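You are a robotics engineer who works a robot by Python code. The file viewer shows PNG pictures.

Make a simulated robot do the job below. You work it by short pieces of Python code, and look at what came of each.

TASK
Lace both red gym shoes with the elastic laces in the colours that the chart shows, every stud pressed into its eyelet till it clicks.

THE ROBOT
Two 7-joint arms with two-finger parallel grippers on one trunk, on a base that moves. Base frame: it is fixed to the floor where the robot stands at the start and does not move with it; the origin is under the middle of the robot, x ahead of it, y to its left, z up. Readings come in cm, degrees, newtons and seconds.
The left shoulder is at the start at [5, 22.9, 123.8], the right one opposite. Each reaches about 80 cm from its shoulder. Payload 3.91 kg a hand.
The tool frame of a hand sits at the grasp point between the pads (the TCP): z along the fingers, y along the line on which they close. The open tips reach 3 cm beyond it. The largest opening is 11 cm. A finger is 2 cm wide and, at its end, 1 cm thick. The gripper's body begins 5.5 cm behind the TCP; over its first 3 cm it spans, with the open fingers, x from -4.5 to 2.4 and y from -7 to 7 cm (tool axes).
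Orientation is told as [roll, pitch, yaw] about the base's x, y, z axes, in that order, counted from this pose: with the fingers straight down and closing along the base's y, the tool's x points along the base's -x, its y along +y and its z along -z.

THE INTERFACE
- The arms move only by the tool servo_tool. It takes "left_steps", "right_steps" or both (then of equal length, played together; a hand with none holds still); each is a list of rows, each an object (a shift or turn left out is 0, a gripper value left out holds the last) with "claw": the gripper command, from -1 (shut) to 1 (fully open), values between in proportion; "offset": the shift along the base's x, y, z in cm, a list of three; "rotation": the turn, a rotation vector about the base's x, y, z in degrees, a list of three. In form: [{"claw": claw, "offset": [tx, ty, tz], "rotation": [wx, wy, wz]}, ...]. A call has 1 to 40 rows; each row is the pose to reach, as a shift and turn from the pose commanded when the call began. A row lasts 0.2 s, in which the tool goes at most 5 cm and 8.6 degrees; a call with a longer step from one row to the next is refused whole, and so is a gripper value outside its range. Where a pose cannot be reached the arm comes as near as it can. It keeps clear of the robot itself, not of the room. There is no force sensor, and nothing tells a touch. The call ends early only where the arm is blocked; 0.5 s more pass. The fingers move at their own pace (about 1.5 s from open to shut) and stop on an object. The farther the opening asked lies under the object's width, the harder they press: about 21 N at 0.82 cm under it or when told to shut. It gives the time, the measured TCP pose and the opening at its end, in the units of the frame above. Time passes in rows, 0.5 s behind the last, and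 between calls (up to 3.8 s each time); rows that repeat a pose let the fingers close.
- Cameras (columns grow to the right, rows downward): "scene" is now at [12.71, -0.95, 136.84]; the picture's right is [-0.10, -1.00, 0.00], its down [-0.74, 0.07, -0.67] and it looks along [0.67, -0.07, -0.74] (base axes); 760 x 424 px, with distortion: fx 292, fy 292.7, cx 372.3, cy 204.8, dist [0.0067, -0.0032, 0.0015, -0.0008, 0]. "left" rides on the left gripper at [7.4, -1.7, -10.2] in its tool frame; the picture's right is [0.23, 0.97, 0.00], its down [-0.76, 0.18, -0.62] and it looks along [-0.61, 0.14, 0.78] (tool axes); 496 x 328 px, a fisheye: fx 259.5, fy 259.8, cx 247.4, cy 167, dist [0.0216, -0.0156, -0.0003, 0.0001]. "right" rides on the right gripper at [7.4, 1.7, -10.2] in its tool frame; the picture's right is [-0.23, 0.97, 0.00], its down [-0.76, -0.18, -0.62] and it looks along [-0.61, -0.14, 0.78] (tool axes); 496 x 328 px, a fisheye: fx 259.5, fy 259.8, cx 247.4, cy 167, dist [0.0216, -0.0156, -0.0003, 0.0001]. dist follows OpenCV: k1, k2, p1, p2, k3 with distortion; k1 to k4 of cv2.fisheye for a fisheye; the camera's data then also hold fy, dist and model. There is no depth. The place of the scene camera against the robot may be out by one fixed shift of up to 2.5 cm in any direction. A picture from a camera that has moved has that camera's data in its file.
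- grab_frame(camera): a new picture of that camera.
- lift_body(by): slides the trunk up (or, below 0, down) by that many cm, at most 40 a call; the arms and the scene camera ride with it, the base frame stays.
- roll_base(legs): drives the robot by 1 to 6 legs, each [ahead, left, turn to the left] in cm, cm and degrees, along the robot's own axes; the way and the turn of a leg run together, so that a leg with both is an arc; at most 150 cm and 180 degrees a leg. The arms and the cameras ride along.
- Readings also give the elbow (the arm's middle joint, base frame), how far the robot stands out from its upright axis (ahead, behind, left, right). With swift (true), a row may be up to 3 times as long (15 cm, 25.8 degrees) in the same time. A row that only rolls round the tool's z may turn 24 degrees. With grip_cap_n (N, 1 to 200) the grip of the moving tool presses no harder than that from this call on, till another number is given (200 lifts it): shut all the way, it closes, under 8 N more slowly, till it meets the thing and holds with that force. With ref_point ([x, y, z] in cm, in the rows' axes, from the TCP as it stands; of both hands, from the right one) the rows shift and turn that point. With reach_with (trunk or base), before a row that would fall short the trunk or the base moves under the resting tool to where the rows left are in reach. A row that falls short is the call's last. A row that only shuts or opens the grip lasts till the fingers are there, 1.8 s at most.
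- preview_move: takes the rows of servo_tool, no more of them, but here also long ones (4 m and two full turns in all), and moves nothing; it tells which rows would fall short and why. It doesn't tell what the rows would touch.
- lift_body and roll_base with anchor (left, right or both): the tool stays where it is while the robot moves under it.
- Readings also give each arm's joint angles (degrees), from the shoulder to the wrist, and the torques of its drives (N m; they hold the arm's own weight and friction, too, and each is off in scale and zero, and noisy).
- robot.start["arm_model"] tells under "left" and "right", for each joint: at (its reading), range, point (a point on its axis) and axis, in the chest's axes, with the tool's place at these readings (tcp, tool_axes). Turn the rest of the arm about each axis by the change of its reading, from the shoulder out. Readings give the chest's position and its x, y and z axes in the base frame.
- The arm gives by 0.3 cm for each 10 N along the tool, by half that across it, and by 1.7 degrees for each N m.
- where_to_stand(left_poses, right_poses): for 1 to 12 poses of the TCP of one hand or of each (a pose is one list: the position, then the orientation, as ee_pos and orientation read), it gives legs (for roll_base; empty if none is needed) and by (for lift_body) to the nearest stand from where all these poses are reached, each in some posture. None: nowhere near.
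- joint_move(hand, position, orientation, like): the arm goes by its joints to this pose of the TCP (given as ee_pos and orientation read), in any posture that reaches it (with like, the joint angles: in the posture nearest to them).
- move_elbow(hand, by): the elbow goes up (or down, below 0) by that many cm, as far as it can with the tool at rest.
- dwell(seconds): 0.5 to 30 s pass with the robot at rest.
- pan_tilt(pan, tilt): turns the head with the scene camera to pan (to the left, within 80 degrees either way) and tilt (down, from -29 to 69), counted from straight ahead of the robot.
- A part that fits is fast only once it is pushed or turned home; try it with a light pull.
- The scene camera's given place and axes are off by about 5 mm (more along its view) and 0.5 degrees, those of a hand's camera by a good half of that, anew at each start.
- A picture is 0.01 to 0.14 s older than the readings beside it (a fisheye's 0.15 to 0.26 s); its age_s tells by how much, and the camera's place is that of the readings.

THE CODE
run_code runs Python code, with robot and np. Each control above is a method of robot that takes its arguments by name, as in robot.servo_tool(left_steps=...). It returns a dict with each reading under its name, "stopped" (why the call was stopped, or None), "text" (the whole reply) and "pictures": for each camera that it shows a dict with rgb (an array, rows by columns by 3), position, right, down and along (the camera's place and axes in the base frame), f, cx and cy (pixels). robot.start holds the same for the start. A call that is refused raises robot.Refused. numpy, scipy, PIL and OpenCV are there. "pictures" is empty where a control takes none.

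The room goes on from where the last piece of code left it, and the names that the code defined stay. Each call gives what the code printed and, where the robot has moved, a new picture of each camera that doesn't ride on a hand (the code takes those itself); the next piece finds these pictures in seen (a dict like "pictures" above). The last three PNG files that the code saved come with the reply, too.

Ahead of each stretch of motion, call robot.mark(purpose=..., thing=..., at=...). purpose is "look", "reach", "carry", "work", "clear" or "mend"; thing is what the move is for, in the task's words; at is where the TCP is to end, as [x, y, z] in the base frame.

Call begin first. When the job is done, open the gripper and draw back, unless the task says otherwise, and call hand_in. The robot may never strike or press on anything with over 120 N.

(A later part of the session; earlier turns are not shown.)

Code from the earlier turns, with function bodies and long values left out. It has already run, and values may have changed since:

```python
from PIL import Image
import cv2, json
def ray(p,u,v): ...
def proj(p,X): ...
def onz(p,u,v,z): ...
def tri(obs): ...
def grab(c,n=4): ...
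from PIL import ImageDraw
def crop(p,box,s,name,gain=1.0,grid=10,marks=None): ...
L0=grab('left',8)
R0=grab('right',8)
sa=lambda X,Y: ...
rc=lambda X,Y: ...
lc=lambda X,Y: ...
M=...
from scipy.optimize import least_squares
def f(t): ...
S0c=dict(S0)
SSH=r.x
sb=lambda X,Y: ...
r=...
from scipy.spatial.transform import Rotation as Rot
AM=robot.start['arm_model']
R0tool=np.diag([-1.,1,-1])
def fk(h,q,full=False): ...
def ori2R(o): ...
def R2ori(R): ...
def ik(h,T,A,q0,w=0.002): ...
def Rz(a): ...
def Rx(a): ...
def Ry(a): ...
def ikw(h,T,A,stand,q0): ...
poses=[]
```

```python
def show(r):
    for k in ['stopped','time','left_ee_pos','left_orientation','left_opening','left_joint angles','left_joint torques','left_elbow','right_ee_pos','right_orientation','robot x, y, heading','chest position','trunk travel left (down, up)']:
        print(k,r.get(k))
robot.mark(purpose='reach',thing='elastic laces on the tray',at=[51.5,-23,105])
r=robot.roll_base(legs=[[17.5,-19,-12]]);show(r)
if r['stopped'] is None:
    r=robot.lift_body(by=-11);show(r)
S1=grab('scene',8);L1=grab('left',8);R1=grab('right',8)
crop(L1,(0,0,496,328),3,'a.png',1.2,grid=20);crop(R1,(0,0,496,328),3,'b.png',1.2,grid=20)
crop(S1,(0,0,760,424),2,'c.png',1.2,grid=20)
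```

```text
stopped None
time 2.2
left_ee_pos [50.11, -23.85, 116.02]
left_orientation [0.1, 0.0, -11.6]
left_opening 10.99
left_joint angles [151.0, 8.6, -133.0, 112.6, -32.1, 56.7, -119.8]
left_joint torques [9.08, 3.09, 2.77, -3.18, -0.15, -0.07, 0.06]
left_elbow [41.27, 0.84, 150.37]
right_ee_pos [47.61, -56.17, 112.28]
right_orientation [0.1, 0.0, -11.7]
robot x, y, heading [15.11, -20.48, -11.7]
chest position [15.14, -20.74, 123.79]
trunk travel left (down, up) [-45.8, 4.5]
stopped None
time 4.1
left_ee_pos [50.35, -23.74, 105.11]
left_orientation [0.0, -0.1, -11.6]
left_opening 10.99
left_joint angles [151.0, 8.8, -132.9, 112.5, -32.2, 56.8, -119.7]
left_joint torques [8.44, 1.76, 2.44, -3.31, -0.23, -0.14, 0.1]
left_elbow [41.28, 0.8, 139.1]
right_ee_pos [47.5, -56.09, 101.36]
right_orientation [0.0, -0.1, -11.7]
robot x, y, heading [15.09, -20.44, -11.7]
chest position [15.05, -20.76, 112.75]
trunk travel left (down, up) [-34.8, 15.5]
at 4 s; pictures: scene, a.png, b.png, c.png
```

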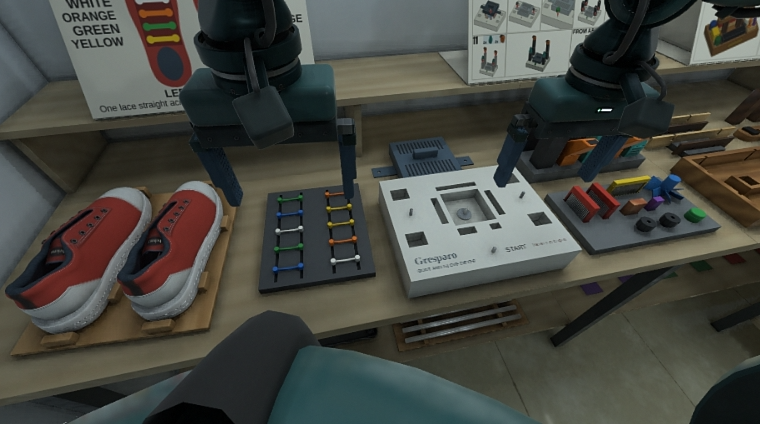

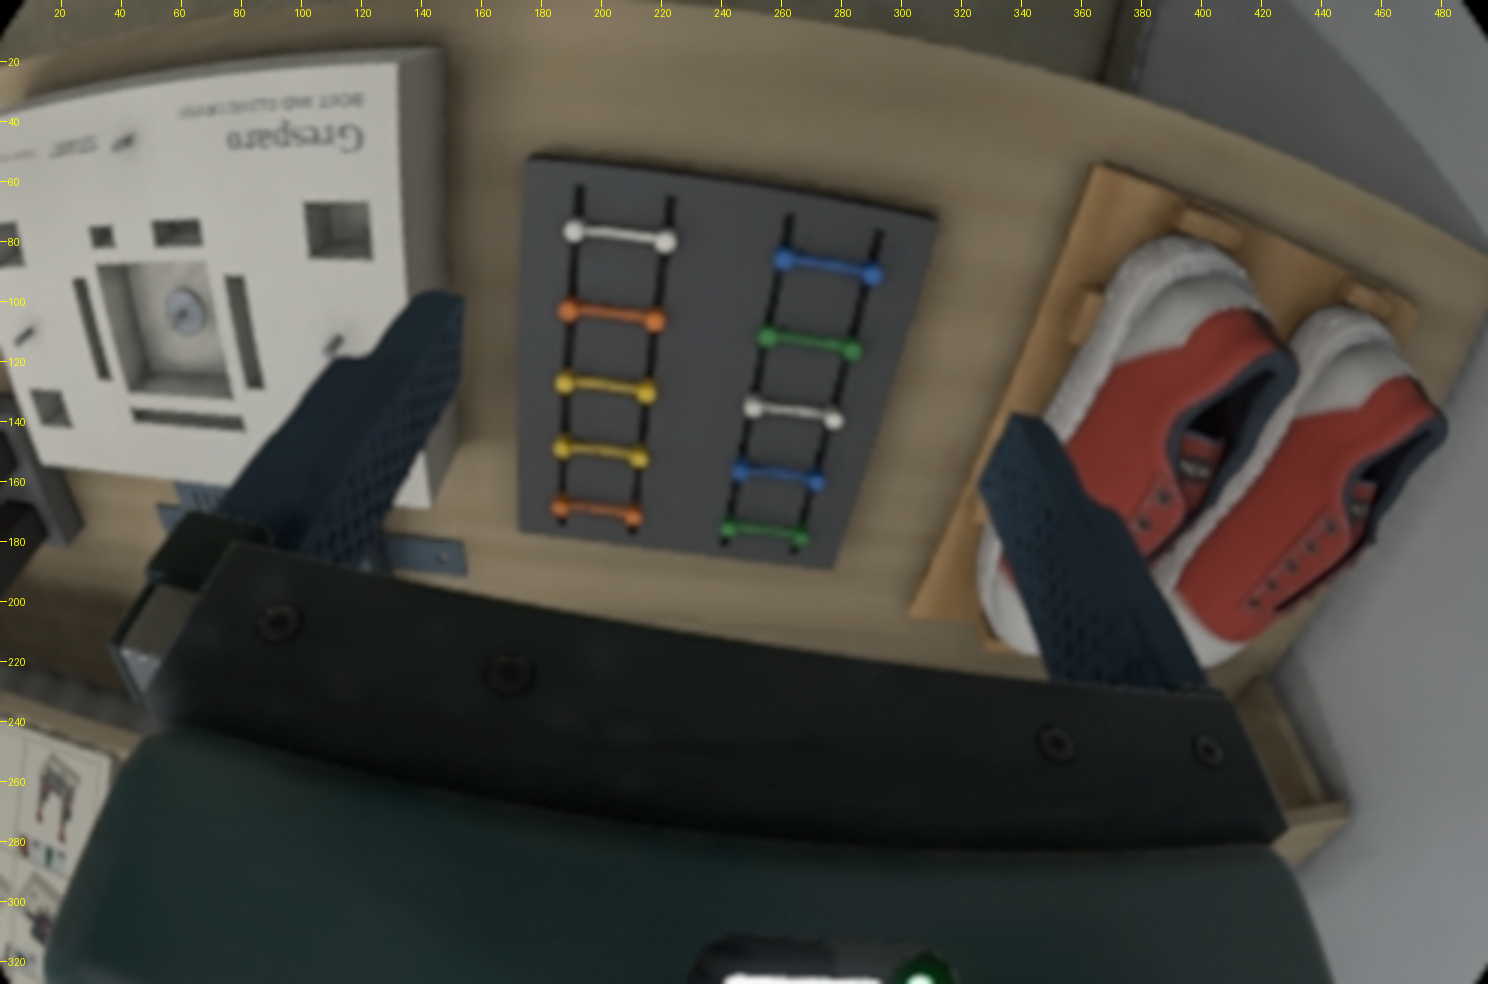

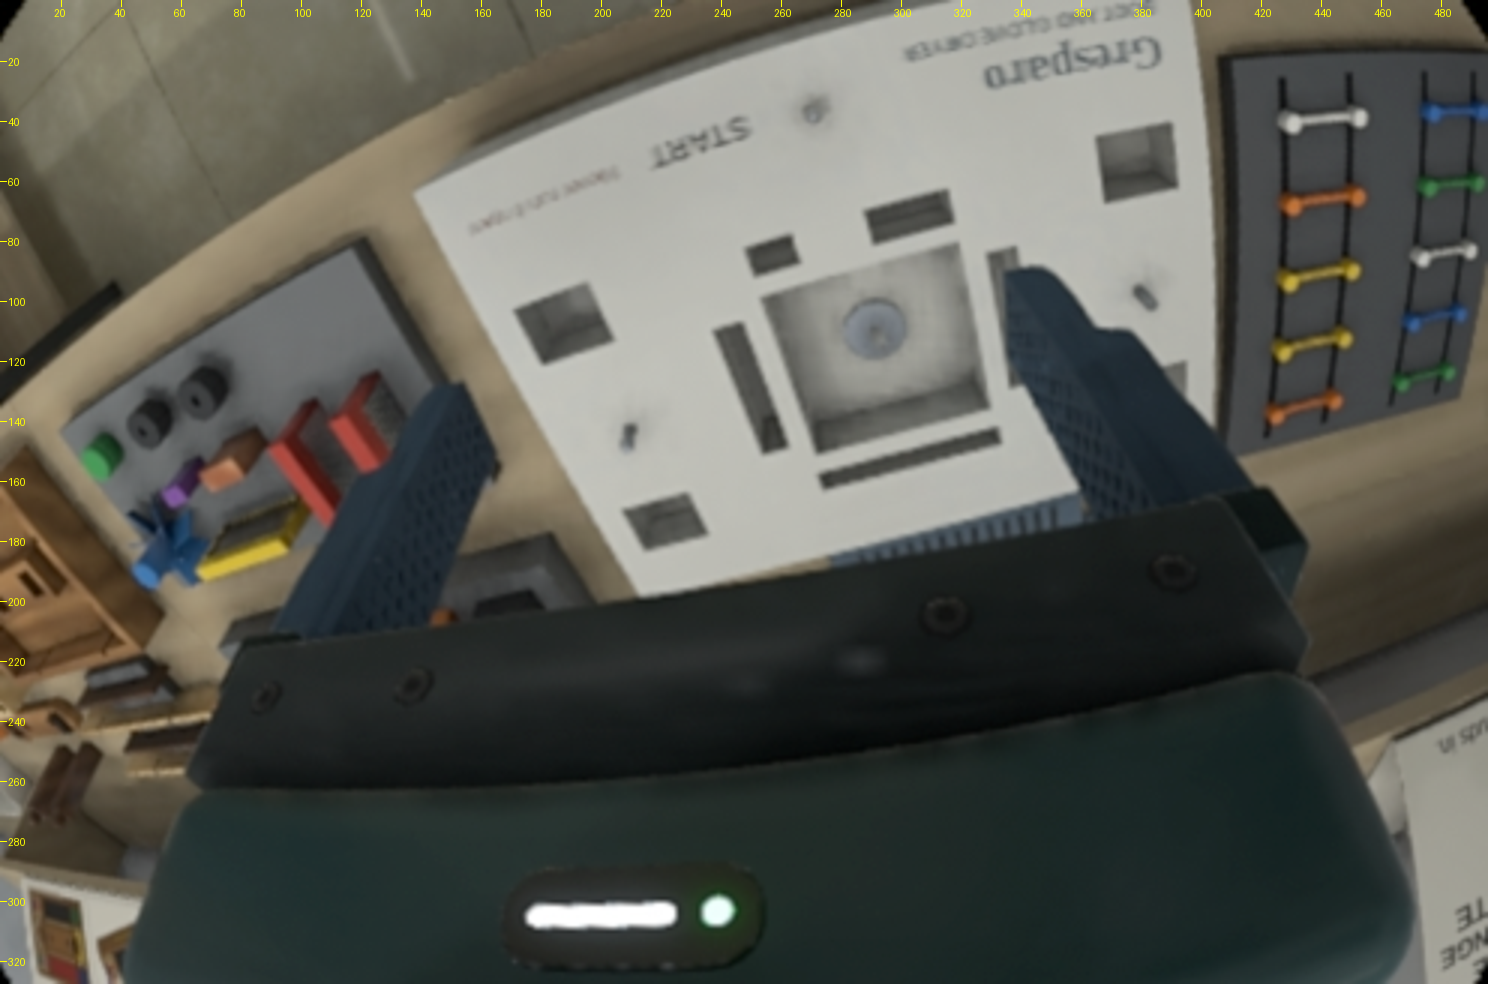

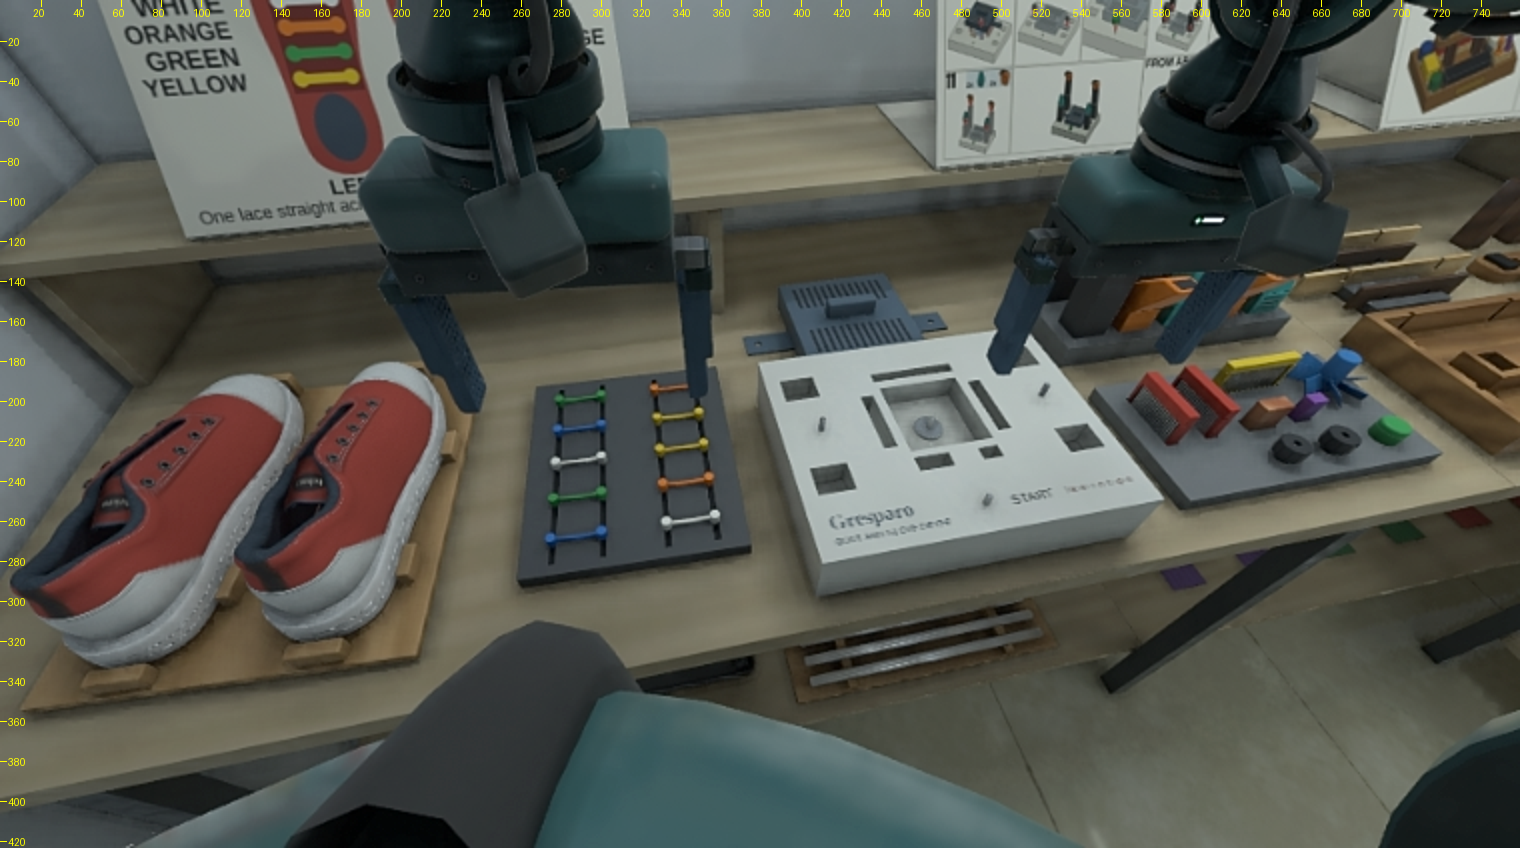

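```python
crop(S1,(20,175,230,275),7,'a.png',1.3)
crop(S1,(260,180,380,290),10,'b.png',1.3)
crop(R1,(410,15,496,150),10,'c.png',1.2)
```

```text
at 4 s; pictures: a.png, b.png, c.png
```

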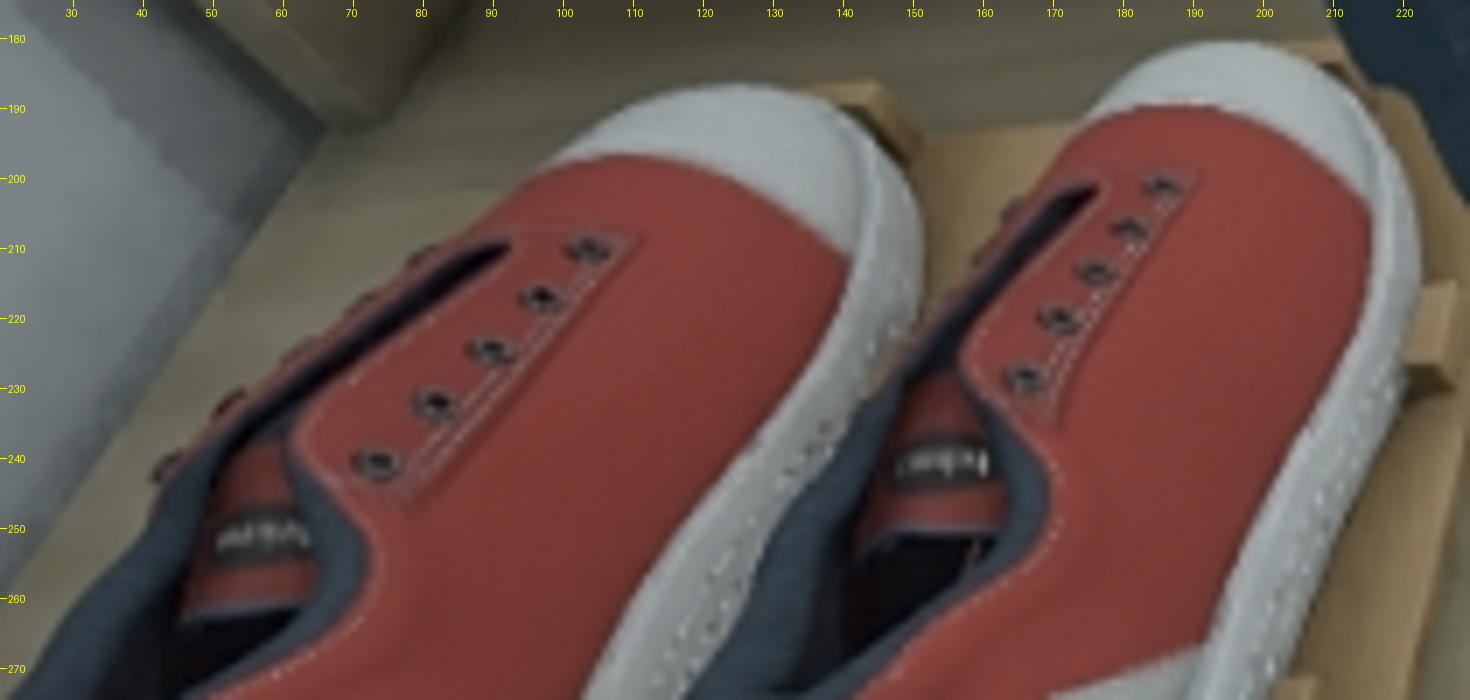

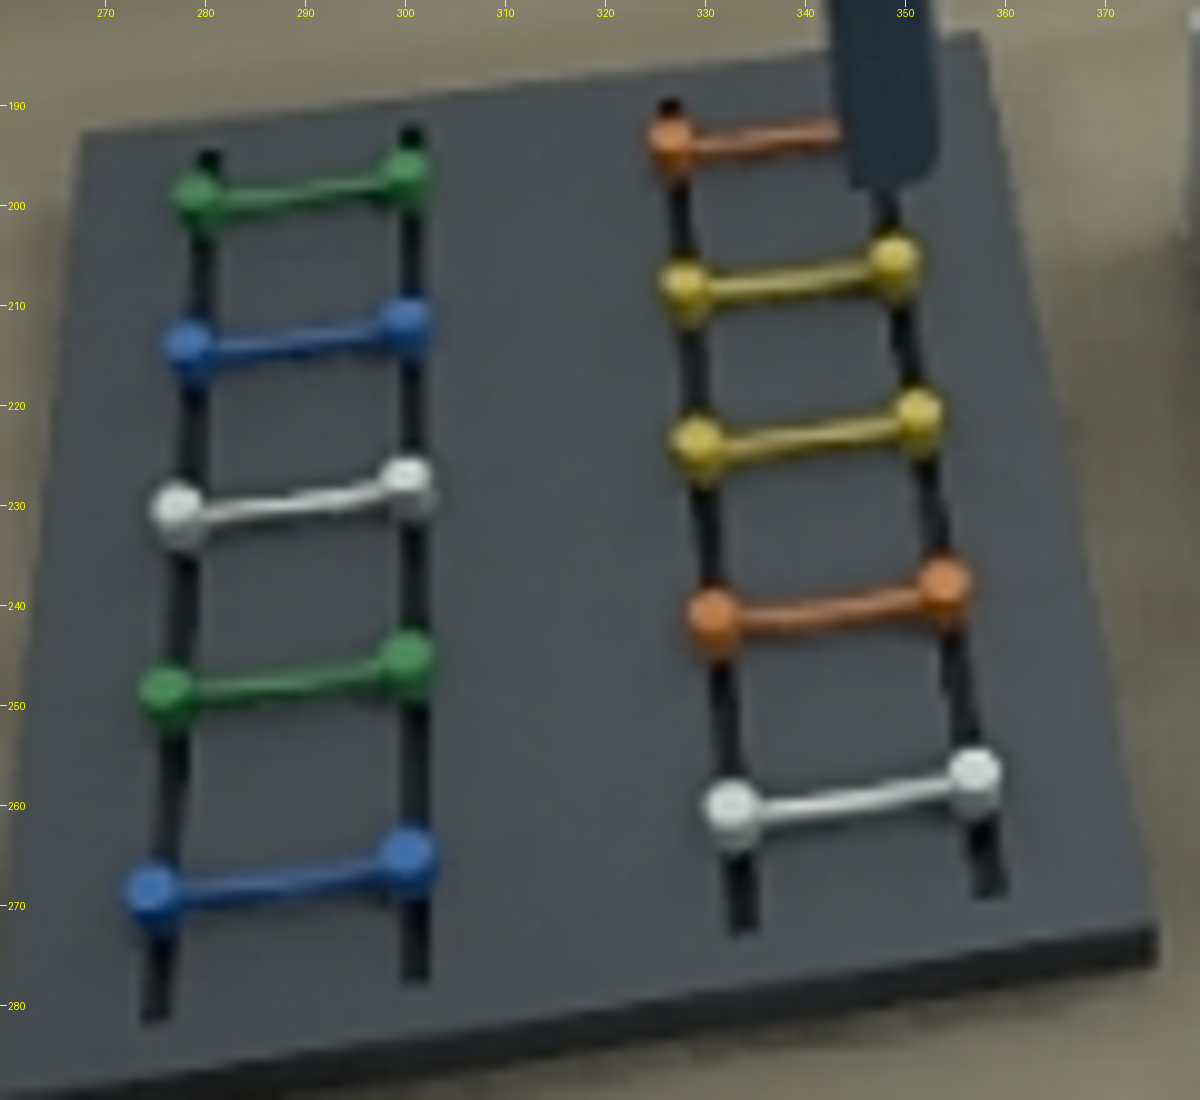

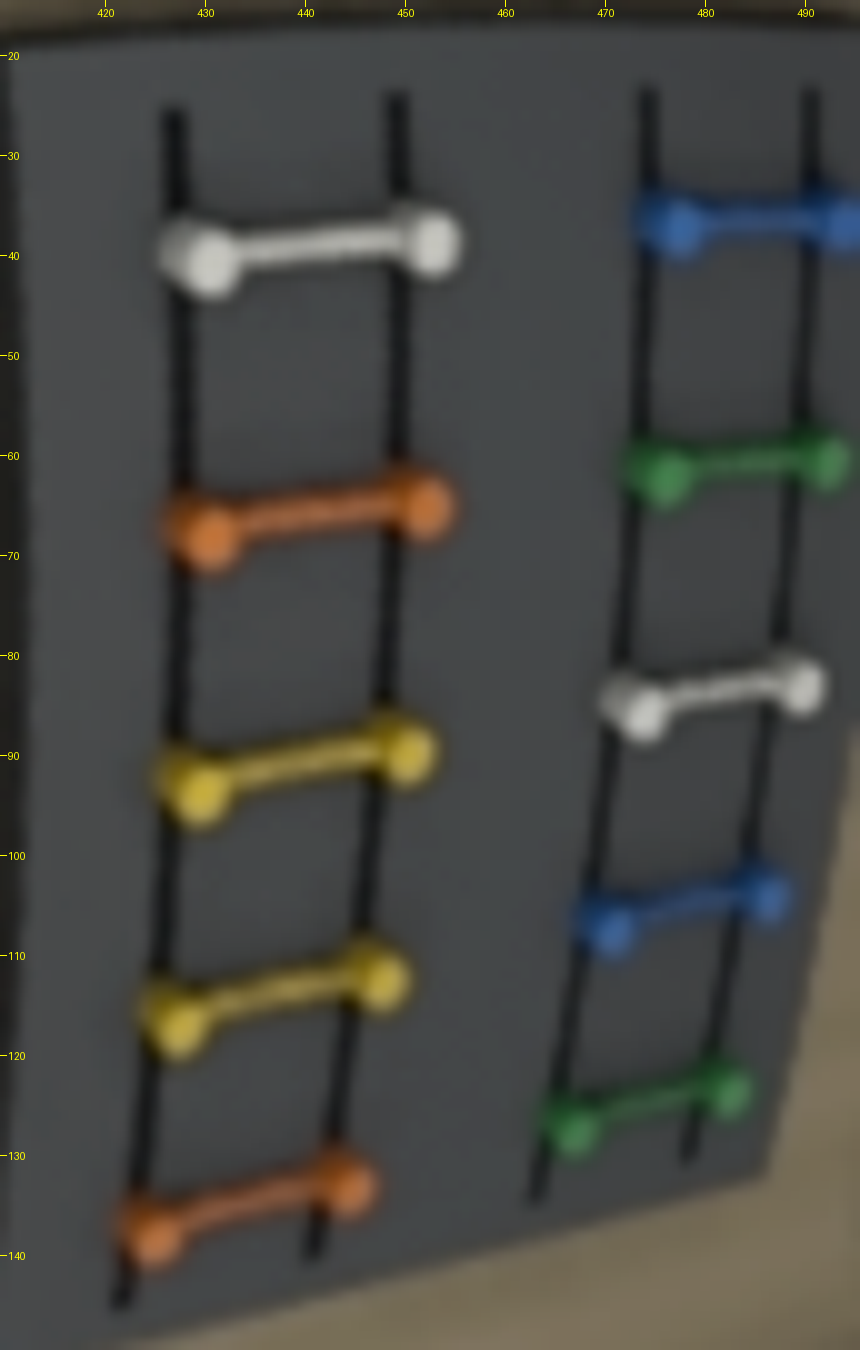

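```python
def fit_blob(p,u,v,r=4):
    return u,v
l3=lambda X,Y:(X/3-.5,Y/3-.5)
s1=lambda X,Y:(260+X/10-.5,180+Y/10-.5)
r1=lambda X,Y:(410+X/10-.5,15+Y/10-.5)
H1={'A1L':(l3(801,539),s1(197,192),r1(728,1092)),'A1R':(l3(728,531),s1(407,168),r1(575,1133)),
'A2L':(l3(817,482),s1(187,342),r1(767,900)),'A2R':(l3(740,472),s1(405,316),r1(613,931)),
'A3L':(l3(834,420),s1(176,501),r1(803,688)),'A3R':(l3(753,409),s1(405,474),r1(645,718)),
'A4L':(l3(853,351),s1(165,686),r1(828,463)),'A4R':(l3(767,337),s1(406,654),r1(667,481)),
'A5L':(l3(873,274),s1(150,888),None),'A5R':(l3(784,259),s1(406,851),r1(680,230)),
'B1L':(l3(633,518),s1(670,135),r1(350,1187)),'B1R':(l3(560,509),None,r1(155,1240)),
'B2L':(l3(640,459),s1(684,282),r1(383,984)),'B2R':(l3(561,449),s1(896,254),r1(180,1030)),
'B3L':(l3(646,393),s1(698,438),r1(409,756)),'B3R':(l3(564,384),s1(917,408),r1(201,799)),
'B4L':(l3(655,321),s1(713,612),r1(428,509)),'B4R':(l3(568,311),s1(943,579),r1(212,540)),
'B5L':(l3(665,241),s1(731,803),r1(434,244)),'B5R':(l3(573,230),s1(975,768),r1(212,263))}
S1c=dict(S1);S1c['position']=S1['position']+Rz(-11.9)@SSH
for k,(l,s,r) in H1.items():
    o=[(L1,*l)]+([(S1c,*s)] if s else [])+([(R1,*r)] if r else [])
    print(k,tri(o), tri([(L1,*l),(R1,*r)]) if r else '')
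for n,l,r,s in M[:9]: print(n,tri([(L0,*l),(L1,*H1[n][0])]))
sc=lambda X,Y:(20+X/7-.5,175+Y/7-.5)
E1={'LR1':sc(589,250),'LR2':sc(541,297),'LR3':sc(492,350),'LR4':sc(437,403),'LR5':sc(378,463),'RR1':sc(1163,187),'RR2':sc(1129,228),'RR3':sc(1096,272),'RR4':sc(1060,321),'RR5':sc(1025,379)}
for k,s,l in zip(['LR1','LR2','LR3','LR4','LR5'],[(494,242),(477,287),(451,337),(428,380),(403,432)],[(1252,603),(1272,585),(1291,567),(1311,547),(1331,526)]):
    print(k,tri([(S0c,*sb(*s)),(S1c,*E1[k]),(L1,*l3(*l))]))
print('LL',tri([(S0c,*sb(208,402)),(S1c,*sc(168,468))]),tri([(S0c,*sb(322,228)),(S1c,*sc(424,255))]))
```

```text
A1L (array([ 72.78, -19.87,  80.26]), [0.44, 0.15, 0.29]) (array([ 72.78, -19.92,  80.38]), [0.37, 0.37])
A1R (array([ 72.14, -24.21,  80.33]), [0.49, 0.19, 0.31]) (array([ 72.15, -24.25,  80.47]), [0.4, 0.4])
A2L (array([ 68.67, -19.28,  80.2 ]), [0.36, 0.17, 0.19]) (array([ 68.69, -19.32,  80.32]), [0.27, 0.27])
A2R (array([ 67.98, -23.61,  80.3 ]), [0.41, 0.17, 0.23]) (array([ 67.98, -23.66,  80.43]), [0.32, 0.32])
A3L (array([ 64.48, -18.74,  80.31]), [0.33, 0.13, 0.2]) (array([ 64.5 , -18.76,  80.41]), [0.26, 0.26])
A3R (array([ 63.92, -23.04,  80.3 ]), [0.36, 0.18, 0.18]) (array([ 63.93, -23.08,  80.44]), [0.27, 0.27])
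A4L (array([ 60.35, -18.15,  80.26]), [0.33, 0.19, 0.16]) (array([ 60.39, -18.17,  80.38]), [0.24, 0.24])
A4R (array([ 59.74, -22.48,  80.27]), [0.33, 0.2, 0.15]) (array([ 59.76, -22.53,  80.43]), [0.23, 0.23])
A5L (array([ 57.22, -17.24,  78.35]), [0.01, 0.01]) 
A5R (array([ 55.59, -21.89,  80.26]), [0.3, 0.2, 0.13]) (array([ 55.63, -21.91,  80.4 ]), [0.21, 0.21])
B1L (array([ 71.31, -29.75,  80.37]), [0.48, 0.12, 0.37]) (array([ 71.3 , -29.79,  80.47]), [0.42, 0.42])
B1R (array([ 70.76, -34.07,  80.47]), [0.42, 0.42]) (array([ 70.76, -34.07,  80.47]), [0.42, 0.42])
B2L (array([ 67.21, -29.17,  80.31]), [0.41, 0.18, 0.24]) (array([ 67.25, -29.17,  80.42]), [0.32, 0.32])
B2R (array([ 66.57, -33.52,  80.39]), [0.41, 0.16, 0.26]) (array([ 66.59, -33.53,  80.49]), [0.33, 0.33])
B3L (array([ 63.04, -28.63,  80.35]), [0.36, 0.16, 0.2]) (array([ 63.06, -28.65,  80.47]), [0.27, 0.27])
B3R (array([ 62.5 , -32.92,  80.37]), [0.38, 0.17, 0.21]) (array([ 62.52, -32.94,  80.5 ]), [0.29, 0.29])
B4L (array([ 58.92, -28.05,  80.35]), [0.34, 0.19, 0.17]) (array([ 58.96, -28.06,  80.47]), [0.25, 0.25])
B4R (array([ 58.34, -32.35,  80.36]), [0.36, 0.17, 0.2]) (array([ 58.37, -32.36,  80.49]), [0.28, 0.28])
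B5L (array([ 54.77, -27.49,  80.35]), [0.3, 0.18, 0.14]) (array([ 54.82, -27.49,  80.46]), [0.21, 0.21])
B5R (array([ 54.16, -31.81,  80.4 ]), [0.31, 0.17, 0.16]) (array([ 54.2 , -31.8 ,  80.51]), [0.23, 0.23])
B5R (array([ 54.41, -31.79,  80.69]), [0.03, 0.03])
B5L (array([ 55.  , -27.48,  80.71]), [0.04, 0.04])
B4R (array([ 58.63, -32.38,  80.61]), [0.01, 0.01])
B4L (array([ 59.15, -28.05,  80.74]), [0.04, 0.04])
B3R (array([ 62.68, -32.94,  80.79]), [0.01, 0.01])
B3L (array([ 63.22, -28.65,  80.8 ]), [0.04, 0.04])
B2R (array([ 66.85, -33.54,  80.75]), [0.03, 0.03])
B1R (array([ 71.32, -34.18,  80.5 ]), [0.04, 0.04])
A5R (array([ 55.83, -21.92,  80.6 ]), [0.05, 0.05])
LR1 (array([72.64,  8.62, 86.48]), [0.07, 0.26, 0.2])
LR2 (array([70.53,  8.77, 87.05]), [0.08, 0.22, 0.19])
LR3 (array([68.76,  9.17, 87.29]), [0.1, 0.21, 0.22])
LR4 (array([66.85,  9.42, 87.76]), [0.07, 0.2, 0.18])
LR5 (array([64.96,  9.74, 88.1 ]), [0.08, 0.21, 0.19])
LL (array([65.15, 13.31, 88.95]), [0.05, 0.05]) (array([72.91, 12.18, 86.93]), [0.02, 0.02])
at 4 s; pictures: none, as the robot has not moved
```

```python
from scipy.spatial.transform import Slerp
CMD={'left':[np.array([50.25,-23.8,105.05]),ori2R([0,0,-11.65]),1.0],'right':[np.array([47.55,-56.1,101.3]),ori2R([0,0,-11.7]),1.0]}
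LOG=[]
def op2claw(o): return float(np.clip(o/5.5-1,-1,1))
def plan(h,wps,vmax=4.0,wmax=7.5,ease=True):
    # wps: list of (pos,R,opening or None[,speed factor]); one flowing path through them
    p0,A0,c0=CMD[h]; ps=[p0];As=[A0];cs=[c0];ts=[0]
    for w in wps:
        p,A,o=w[:3];sf=w[3] if len(w)>3 else 1
        p=np.array(p,float);c=cs[-1] if o is None else op2claw(o)
        d=np.linalg.norm(p-ps[-1]);a=np.degrees(Rot.from_matrix(A@As[-1].T).magnitude())
        ts.append(ts[-1]+max(1,int(np.ceil(max(d/vmax,a/wmax)/sf-1e-6))));ps.append(p);As.append(A);cs.append(c)
    sl=Slerp(ts,Rot.from_matrix(np.array(As)));rows=[]
    for t in range(1,ts[-1]+1):
        p=np.array([np.interp(t,ts,np.array(ps)[:,i]) for i in range(3)]);A=sl(t).as_matrix()
        rows.append({'claw':float(np.interp(t,ts,cs)),'offset':[float(x) for x in p-p0],'rotation':[float(x) for x in np.degrees(Rot.from_matrix(A@A0.T).as_rotvec())]})
    return rows,[ps[-1],As[-1],cs[-1]]
def go(h,wps,hold=0,quiet=False,**kw):
    pk={k:kw.pop(k) for k in ['vmax','wmax'] if k in kw}
    rows,end=plan(h,wps,**pk);rows+= [rows[-1]]*hold
    r=robot.servo_tool(**{h+'_steps':rows},**kw)
    CMD[h]=end;global LAST;LAST=r
    e=np.array(r[h+'_ee_pos'])-end[0];ea=np.degrees(Rot.from_matrix(ori2R(r[h+'_orientation'])@end[1].T).as_rotvec())
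    LOG.append((h,end,r[h+'_ee_pos'],r[h+'_orientation'],r[h+'_joint angles'],r[h+'_joint torques'],r['chest position']))
    if not quiet: print('t',r['time'],'rows',len(rows),'stop',r['stopped'],'pos',r[h+'_ee_pos'],'err',e,ea,'open',r[h+'_opening'],'q',r[h+'_joint angles'],'chest z',r['chest position'][2])
    if r['stopped']: print(r['text'])
    return r
def prev(h,wps,**pk):
    rows,end=plan(h,wps,**pk);print(robot.preview_move(**{h+'_steps':rows})['text'])
V={}
def snap(name,h='left',n=6):
    p=grab(h,n);p['cmd']=[np.array(CMD[h][0]),np.array(CMD[h][1])];p['ee']=(np.array(LAST[h+'_ee_pos']),np.array(LAST[h+'_orientation']));p['open']=LAST[h+'_opening'];V[name]=p;return p
robot.mark(purpose='reach',thing='blue lace',at=[55.7,-21.9,87.0])
r=go('left',[([55.7,-21.9,87.0],ori2R([0,0,-7.7]),3.0)],hold=1)
print(r['pictures'].keys())
p=snap('t1');crop(p,(130,20,370,200),6,'a.png',1.2)
```

```text
t 5.8 rows 6 stop None pos [55.55, -21.69, 86.85] err [-0.15  0.21 -0.15] [0.01 0.1  0.1 ] open 2.95 q [112.3, 17.9, -129.1, 108.5, -76.6, 54.5, -97.3] chest z 112.6
dict_keys([])
at 6 s; pictures: scene, a.png
```

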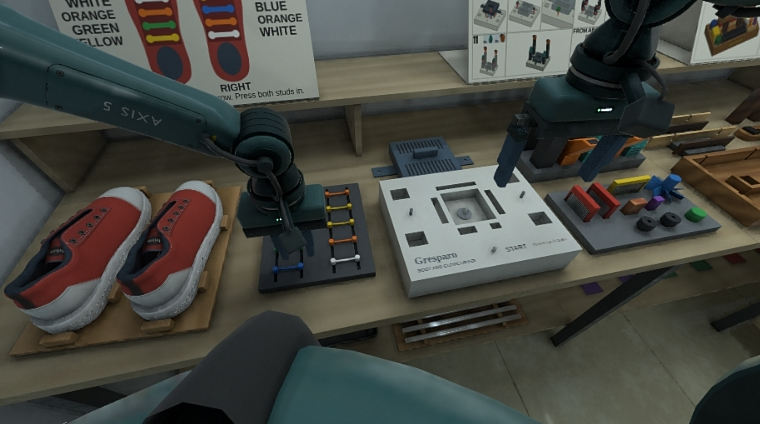

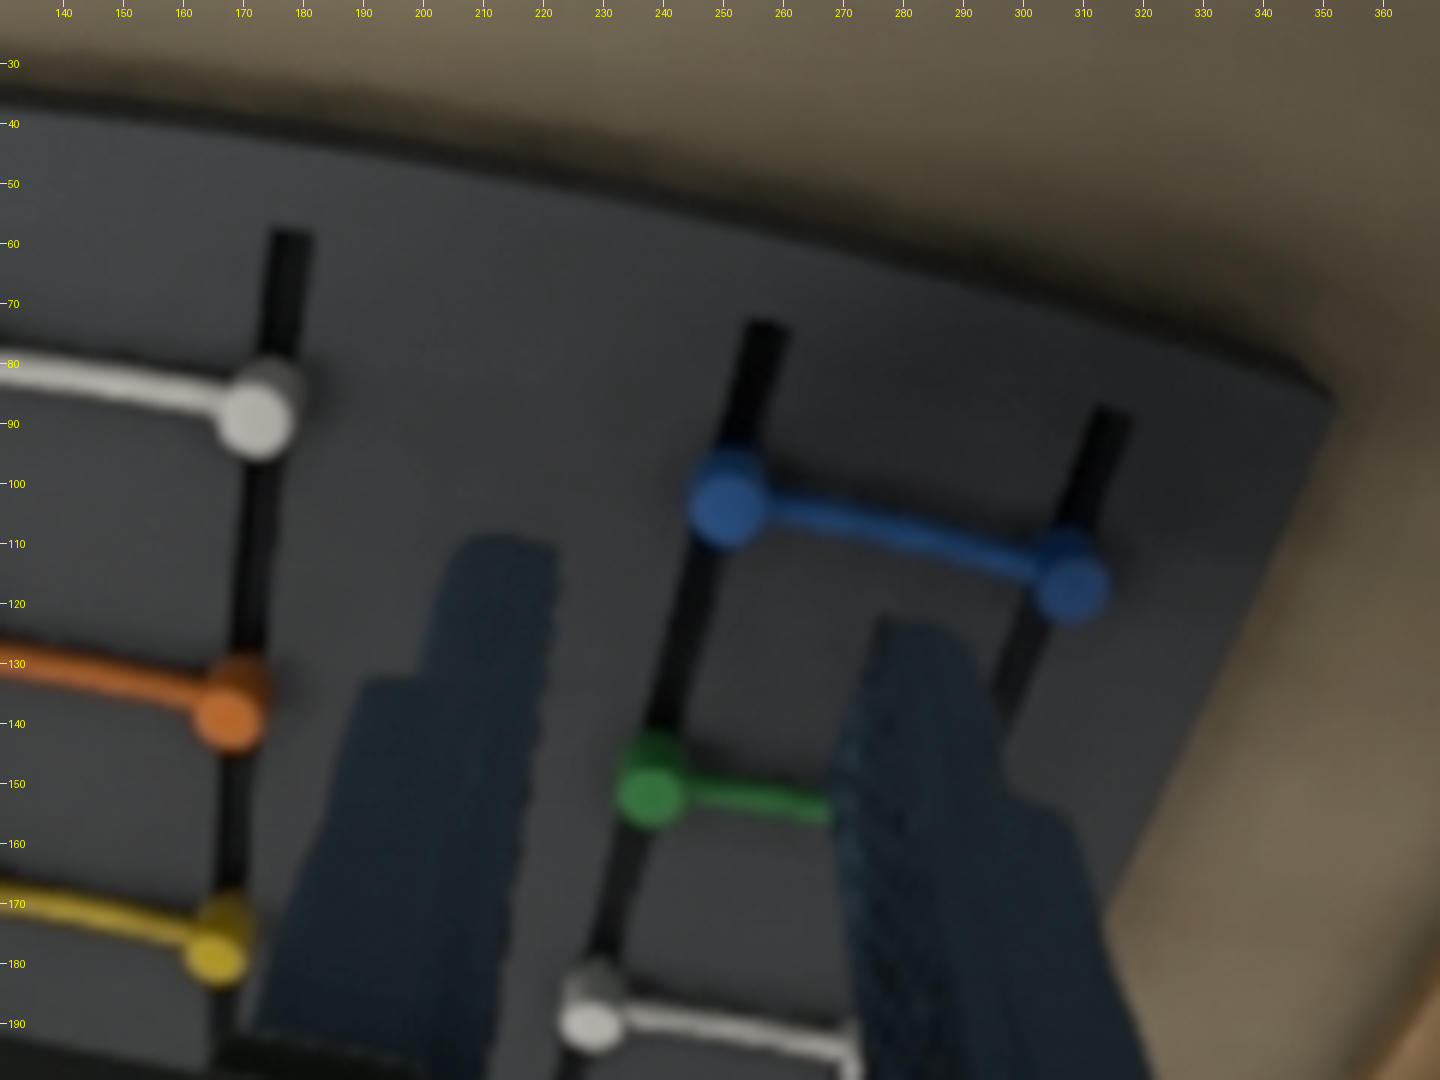

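```python
robot.mark(purpose='reach',thing='green lace',at=[59.8,-22.5,85.2])
r=go('left',[([59.8,-22.5,85.2],ori2R([0,0,82.3]),2.4)],hold=1,wmax=8.3)
p=snap('t2');crop(p,(130,20,370,200),6,'a.png',1.2);crop(p,(0,0,496,328),3,'b.png',1.2,grid=20)
```

```text
t 8.3 rows 12 stop None pos [59.76, -22.32, 85.15] err [-0.04  0.18 -0.05] [ 0.1  -0.01  0.3 ] open 2.5 q [106.6, 17.3, -127.8, 98.1, -76.2, 56.5, -14.7] chest z 112.83
at 8 s; pictures: scene, a.png, b.png
```

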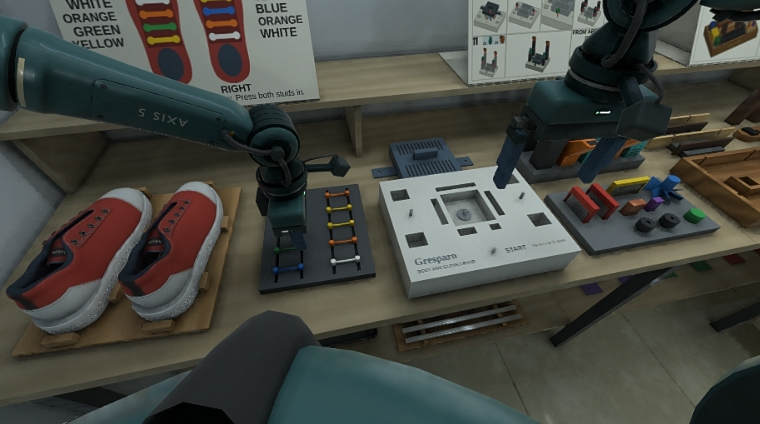

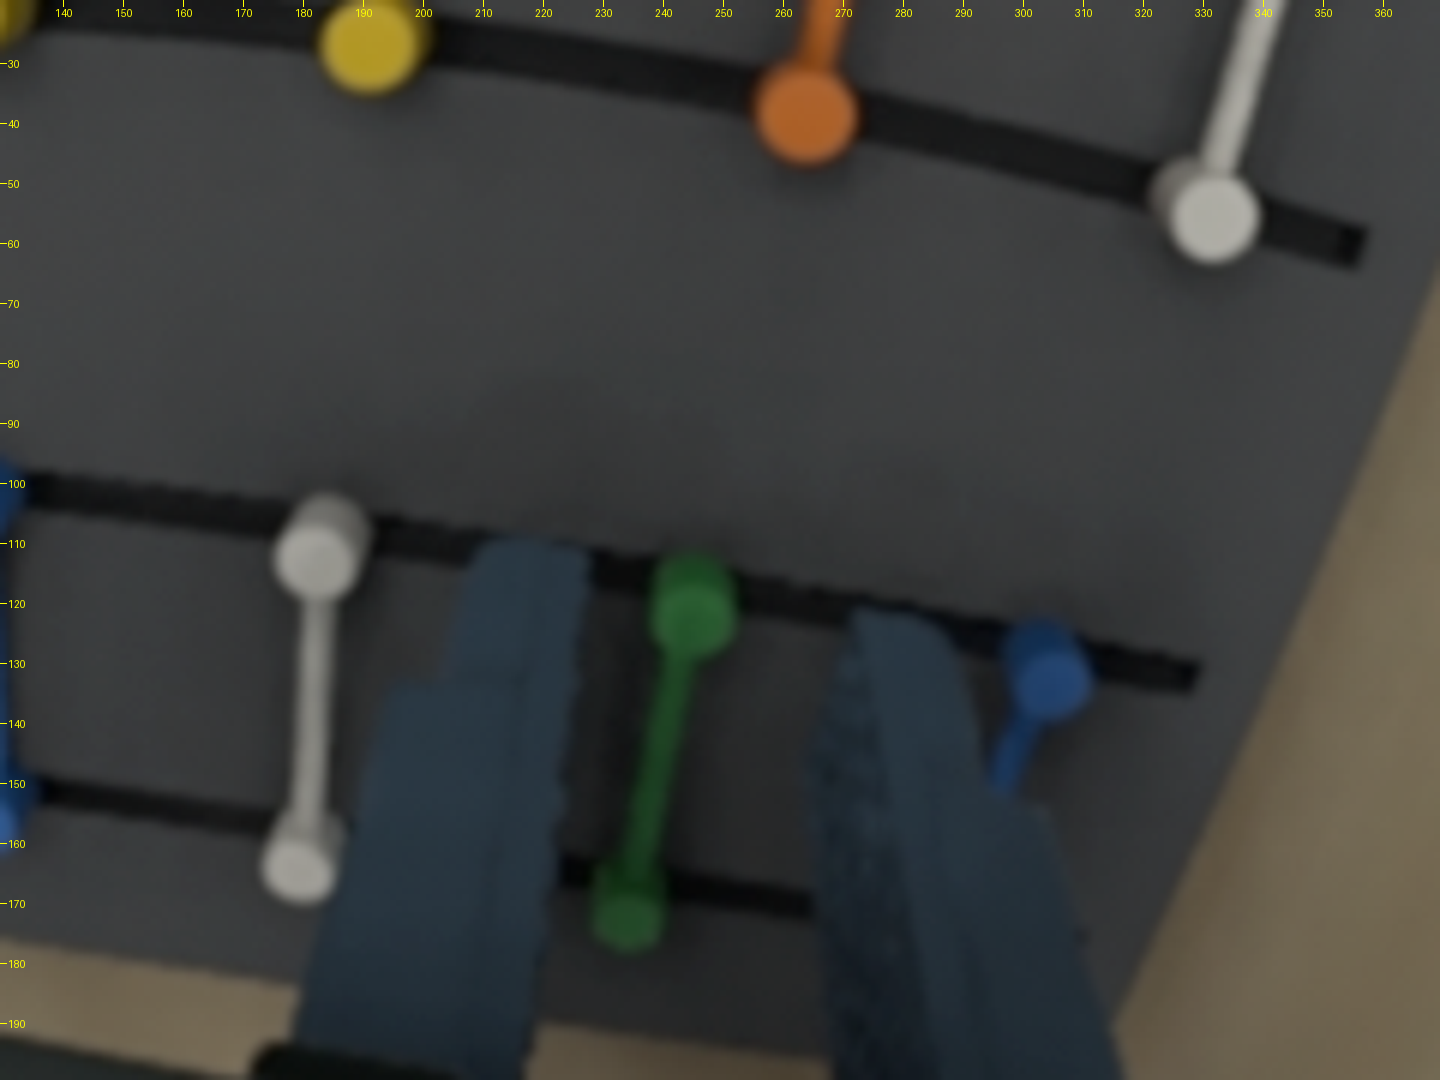

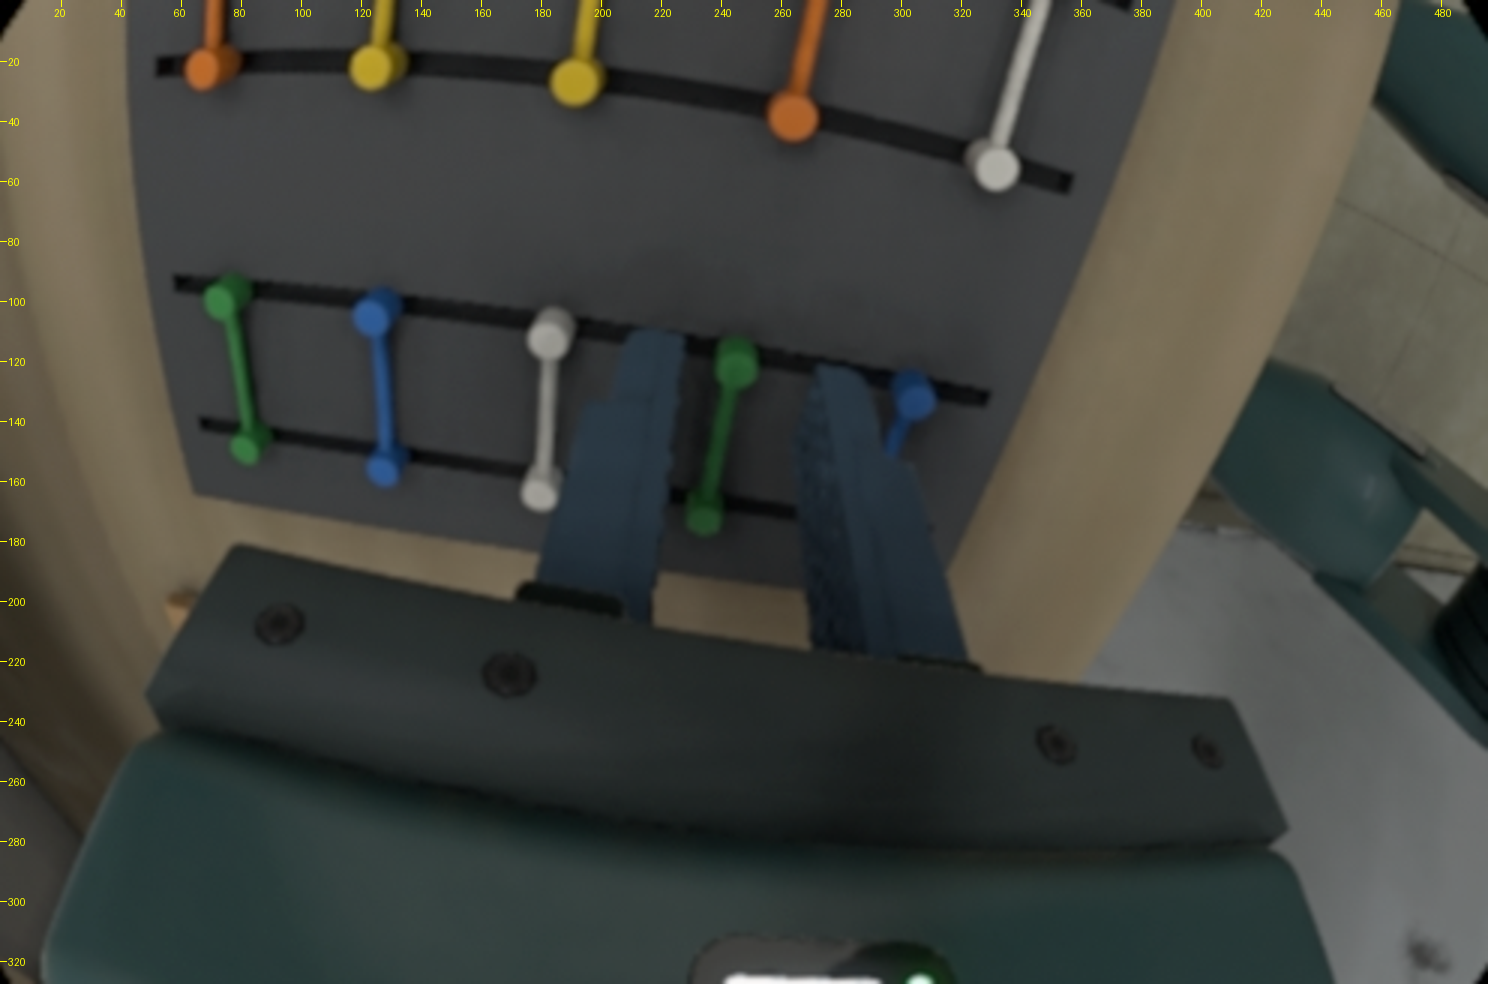

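```python
from scipy import ndimage as ndi
def toolcam(p):
    A=ori2R(p['ee'][1]);t=p['ee'][0]
    return A.T@(p['position']-t),A.T@np.array([p['right'],p['down'],p['along']]).T
print(toolcam(V['t1']),toolcam(V['t2']))
CT0=np.array([7.4,-1.7,-10.2]);CT0=(toolcam(V['t1'])[0]+toolcam(V['t2'])[0])/2
CR0=Rot.from_matrix([toolcam(V['t1'])[1],toolcam(V['t2'])[1]]).mean().as_matrix()
L1['cmd']=[np.array([50.25,-23.8,105.05]),ori2R([0,0,-11.65])];V['L1']=L1
def camof(pos,A,mount=np.zeros(6),dev=np.zeros(6)):
    A=Rot.from_rotvec(np.radians(dev[3:])).as_matrix()@A;pos=pos+dev[:3]
    R=A@Rot.from_rotvec(np.radians(mount[3:])).as_matrix()@CR0
    q={k:L1[k] for k in['f','fy','cx','cy','dist','model']}
    q.update(position=pos+A@(CT0+mount[:3]),right=R[:,0],down=R[:,1],along=R[:,2]);return q
LM={}
for k,(l,s,r) in H1.items():
    if r: LM[k]=tri([(L1,*l),(R1,*r)])[0]
LM['A5L']=LM['A5R']+[.6,4.33,0]
def sheet(items,name,R=14,s=9,cols=5,gain=1.3):
    # items: (p,label,(u,v),extra marks)
    W=(2*R+1)*s;rows=(len(items)+cols-1)//cols
    out=Image.new('RGB',(W*min(cols,len(items)),W*rows))
    for i,it in enumerate(items):
        p,lab,(u,v)=it[:3]
        M_=np.array([[1/s,0,u-(W/2-.5)/s],[0,1/s,v-(W/2-.5)/s]])
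        a=cv2.warpAffine(p['rgb'],M_,(W,W),flags=cv2.INTER_CUBIC|cv2.WARP_INVERSE_MAP)
        a=(np.clip(a/255,0,1)**(1/gain)*255).astype(np.uint8)
        im=Image.fromarray(a);d=ImageDraw.Draw(im);c=W/2-.5
        d.line([(c-5,c),(c+5,c)],fill='cyan');d.line([(c,c-5),(c,c+5)],fill='cyan');d.text((3,3),lab,fill='yellow')
        if len(it)>3:
            for poly in it[3]:
                pts=[((x-u)*s+c,(y-v)*s+c) for x,y in poly]
                for (x,y) in pts: d.point((x,y),fill='cyan')
        out.paste(im,((i%cols)*W,(i//cols)*W))
    out.save(name)
def circ(C,n,r,N=40):
    n=np.array(n,float)/np.linalg.norm(n);a=np.cross(n,[1,0.01,0]);a/=np.linalg.norm(a);b=np.cross(n,a);t=np.linspace(0,2*np.pi,N,endpoint=False)
    return np.array(C)+r*(np.outer(np.cos(t),a)+np.outer(np.sin(t),b))
def find_top(p,cam,X,n=(0,0,1),r=0.45,rng=7):
    # shift the predicted rim so that the inside is brightest against the outside
    g=p['rgb'].astype(float).max(2);g=np.log(g+10)
    ci=proj(cam,circ(X,n,r*.78));co=proj(cam,circ(X,n,r*1.22));c=proj(cam,X)[0]
    def sc(d):
        a=ndi.map_coordinates(g,(ci+d).T[::-1],order=1,mode='nearest');b=ndi.map_coordinates(g,(co+d).T[::-1],order=1,mode='nearest')
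        return np.mean(np.tanh((a-b)/.25))
    best=max(((sc(np.array([x,y])),x,y) for x in np.arange(-rng,rng+.1,.5) for y in np.arange(-rng,rng+.1,.5)))
    best=max(((sc(np.array([x,y])),x,y) for x in best[1]+np.arange(-.6,.61,.1) for y in best[2]+np.arange(-.6,.61,.1)))
    return c+best[1:],best[0],proj(cam,circ(X,n,r))+best[1:]
OBS=[];its=[]
for vn,keys in [('t1',['A5R','A5L','A4R','A3R','B5L','B5R','B4L','B4R','B3L']),('t2',['B1L','B2L','B3L','B4L','B5L','A1R','A2R','A3R','A4R','A5R','A1L','A2L','A3L','A4L'])]:
    p=V[vn];cam=camof(*p['cmd'])
    for k in keys:
        uv,s,rim=find_top(p,cam,LM[k]);OBS.append((vn,k,uv,0.3));its.append((p,vn+k+' %.2f'%s,uv,[rim]))
sheet(its,'a.png',R=12,s=8,cols=6)
for k,(l,s,r) in H1.items(): OBS.append(('L1',k,np.array(l),0.5))
```

```text
(array([  7.29,  -1.88, -10.11]), array([[ 0.22, -0.76, -0.61],
       [ 0.97,  0.17,  0.14],
       [-0.  , -0.62,  0.78]])) (array([  7.43,  -1.65, -10.06]), array([[ 0.22, -0.76, -0.61],
       [ 0.97,  0.17,  0.14],
       [-0.  , -0.62,  0.78]]))
at 8 s; pictures: a.png
```

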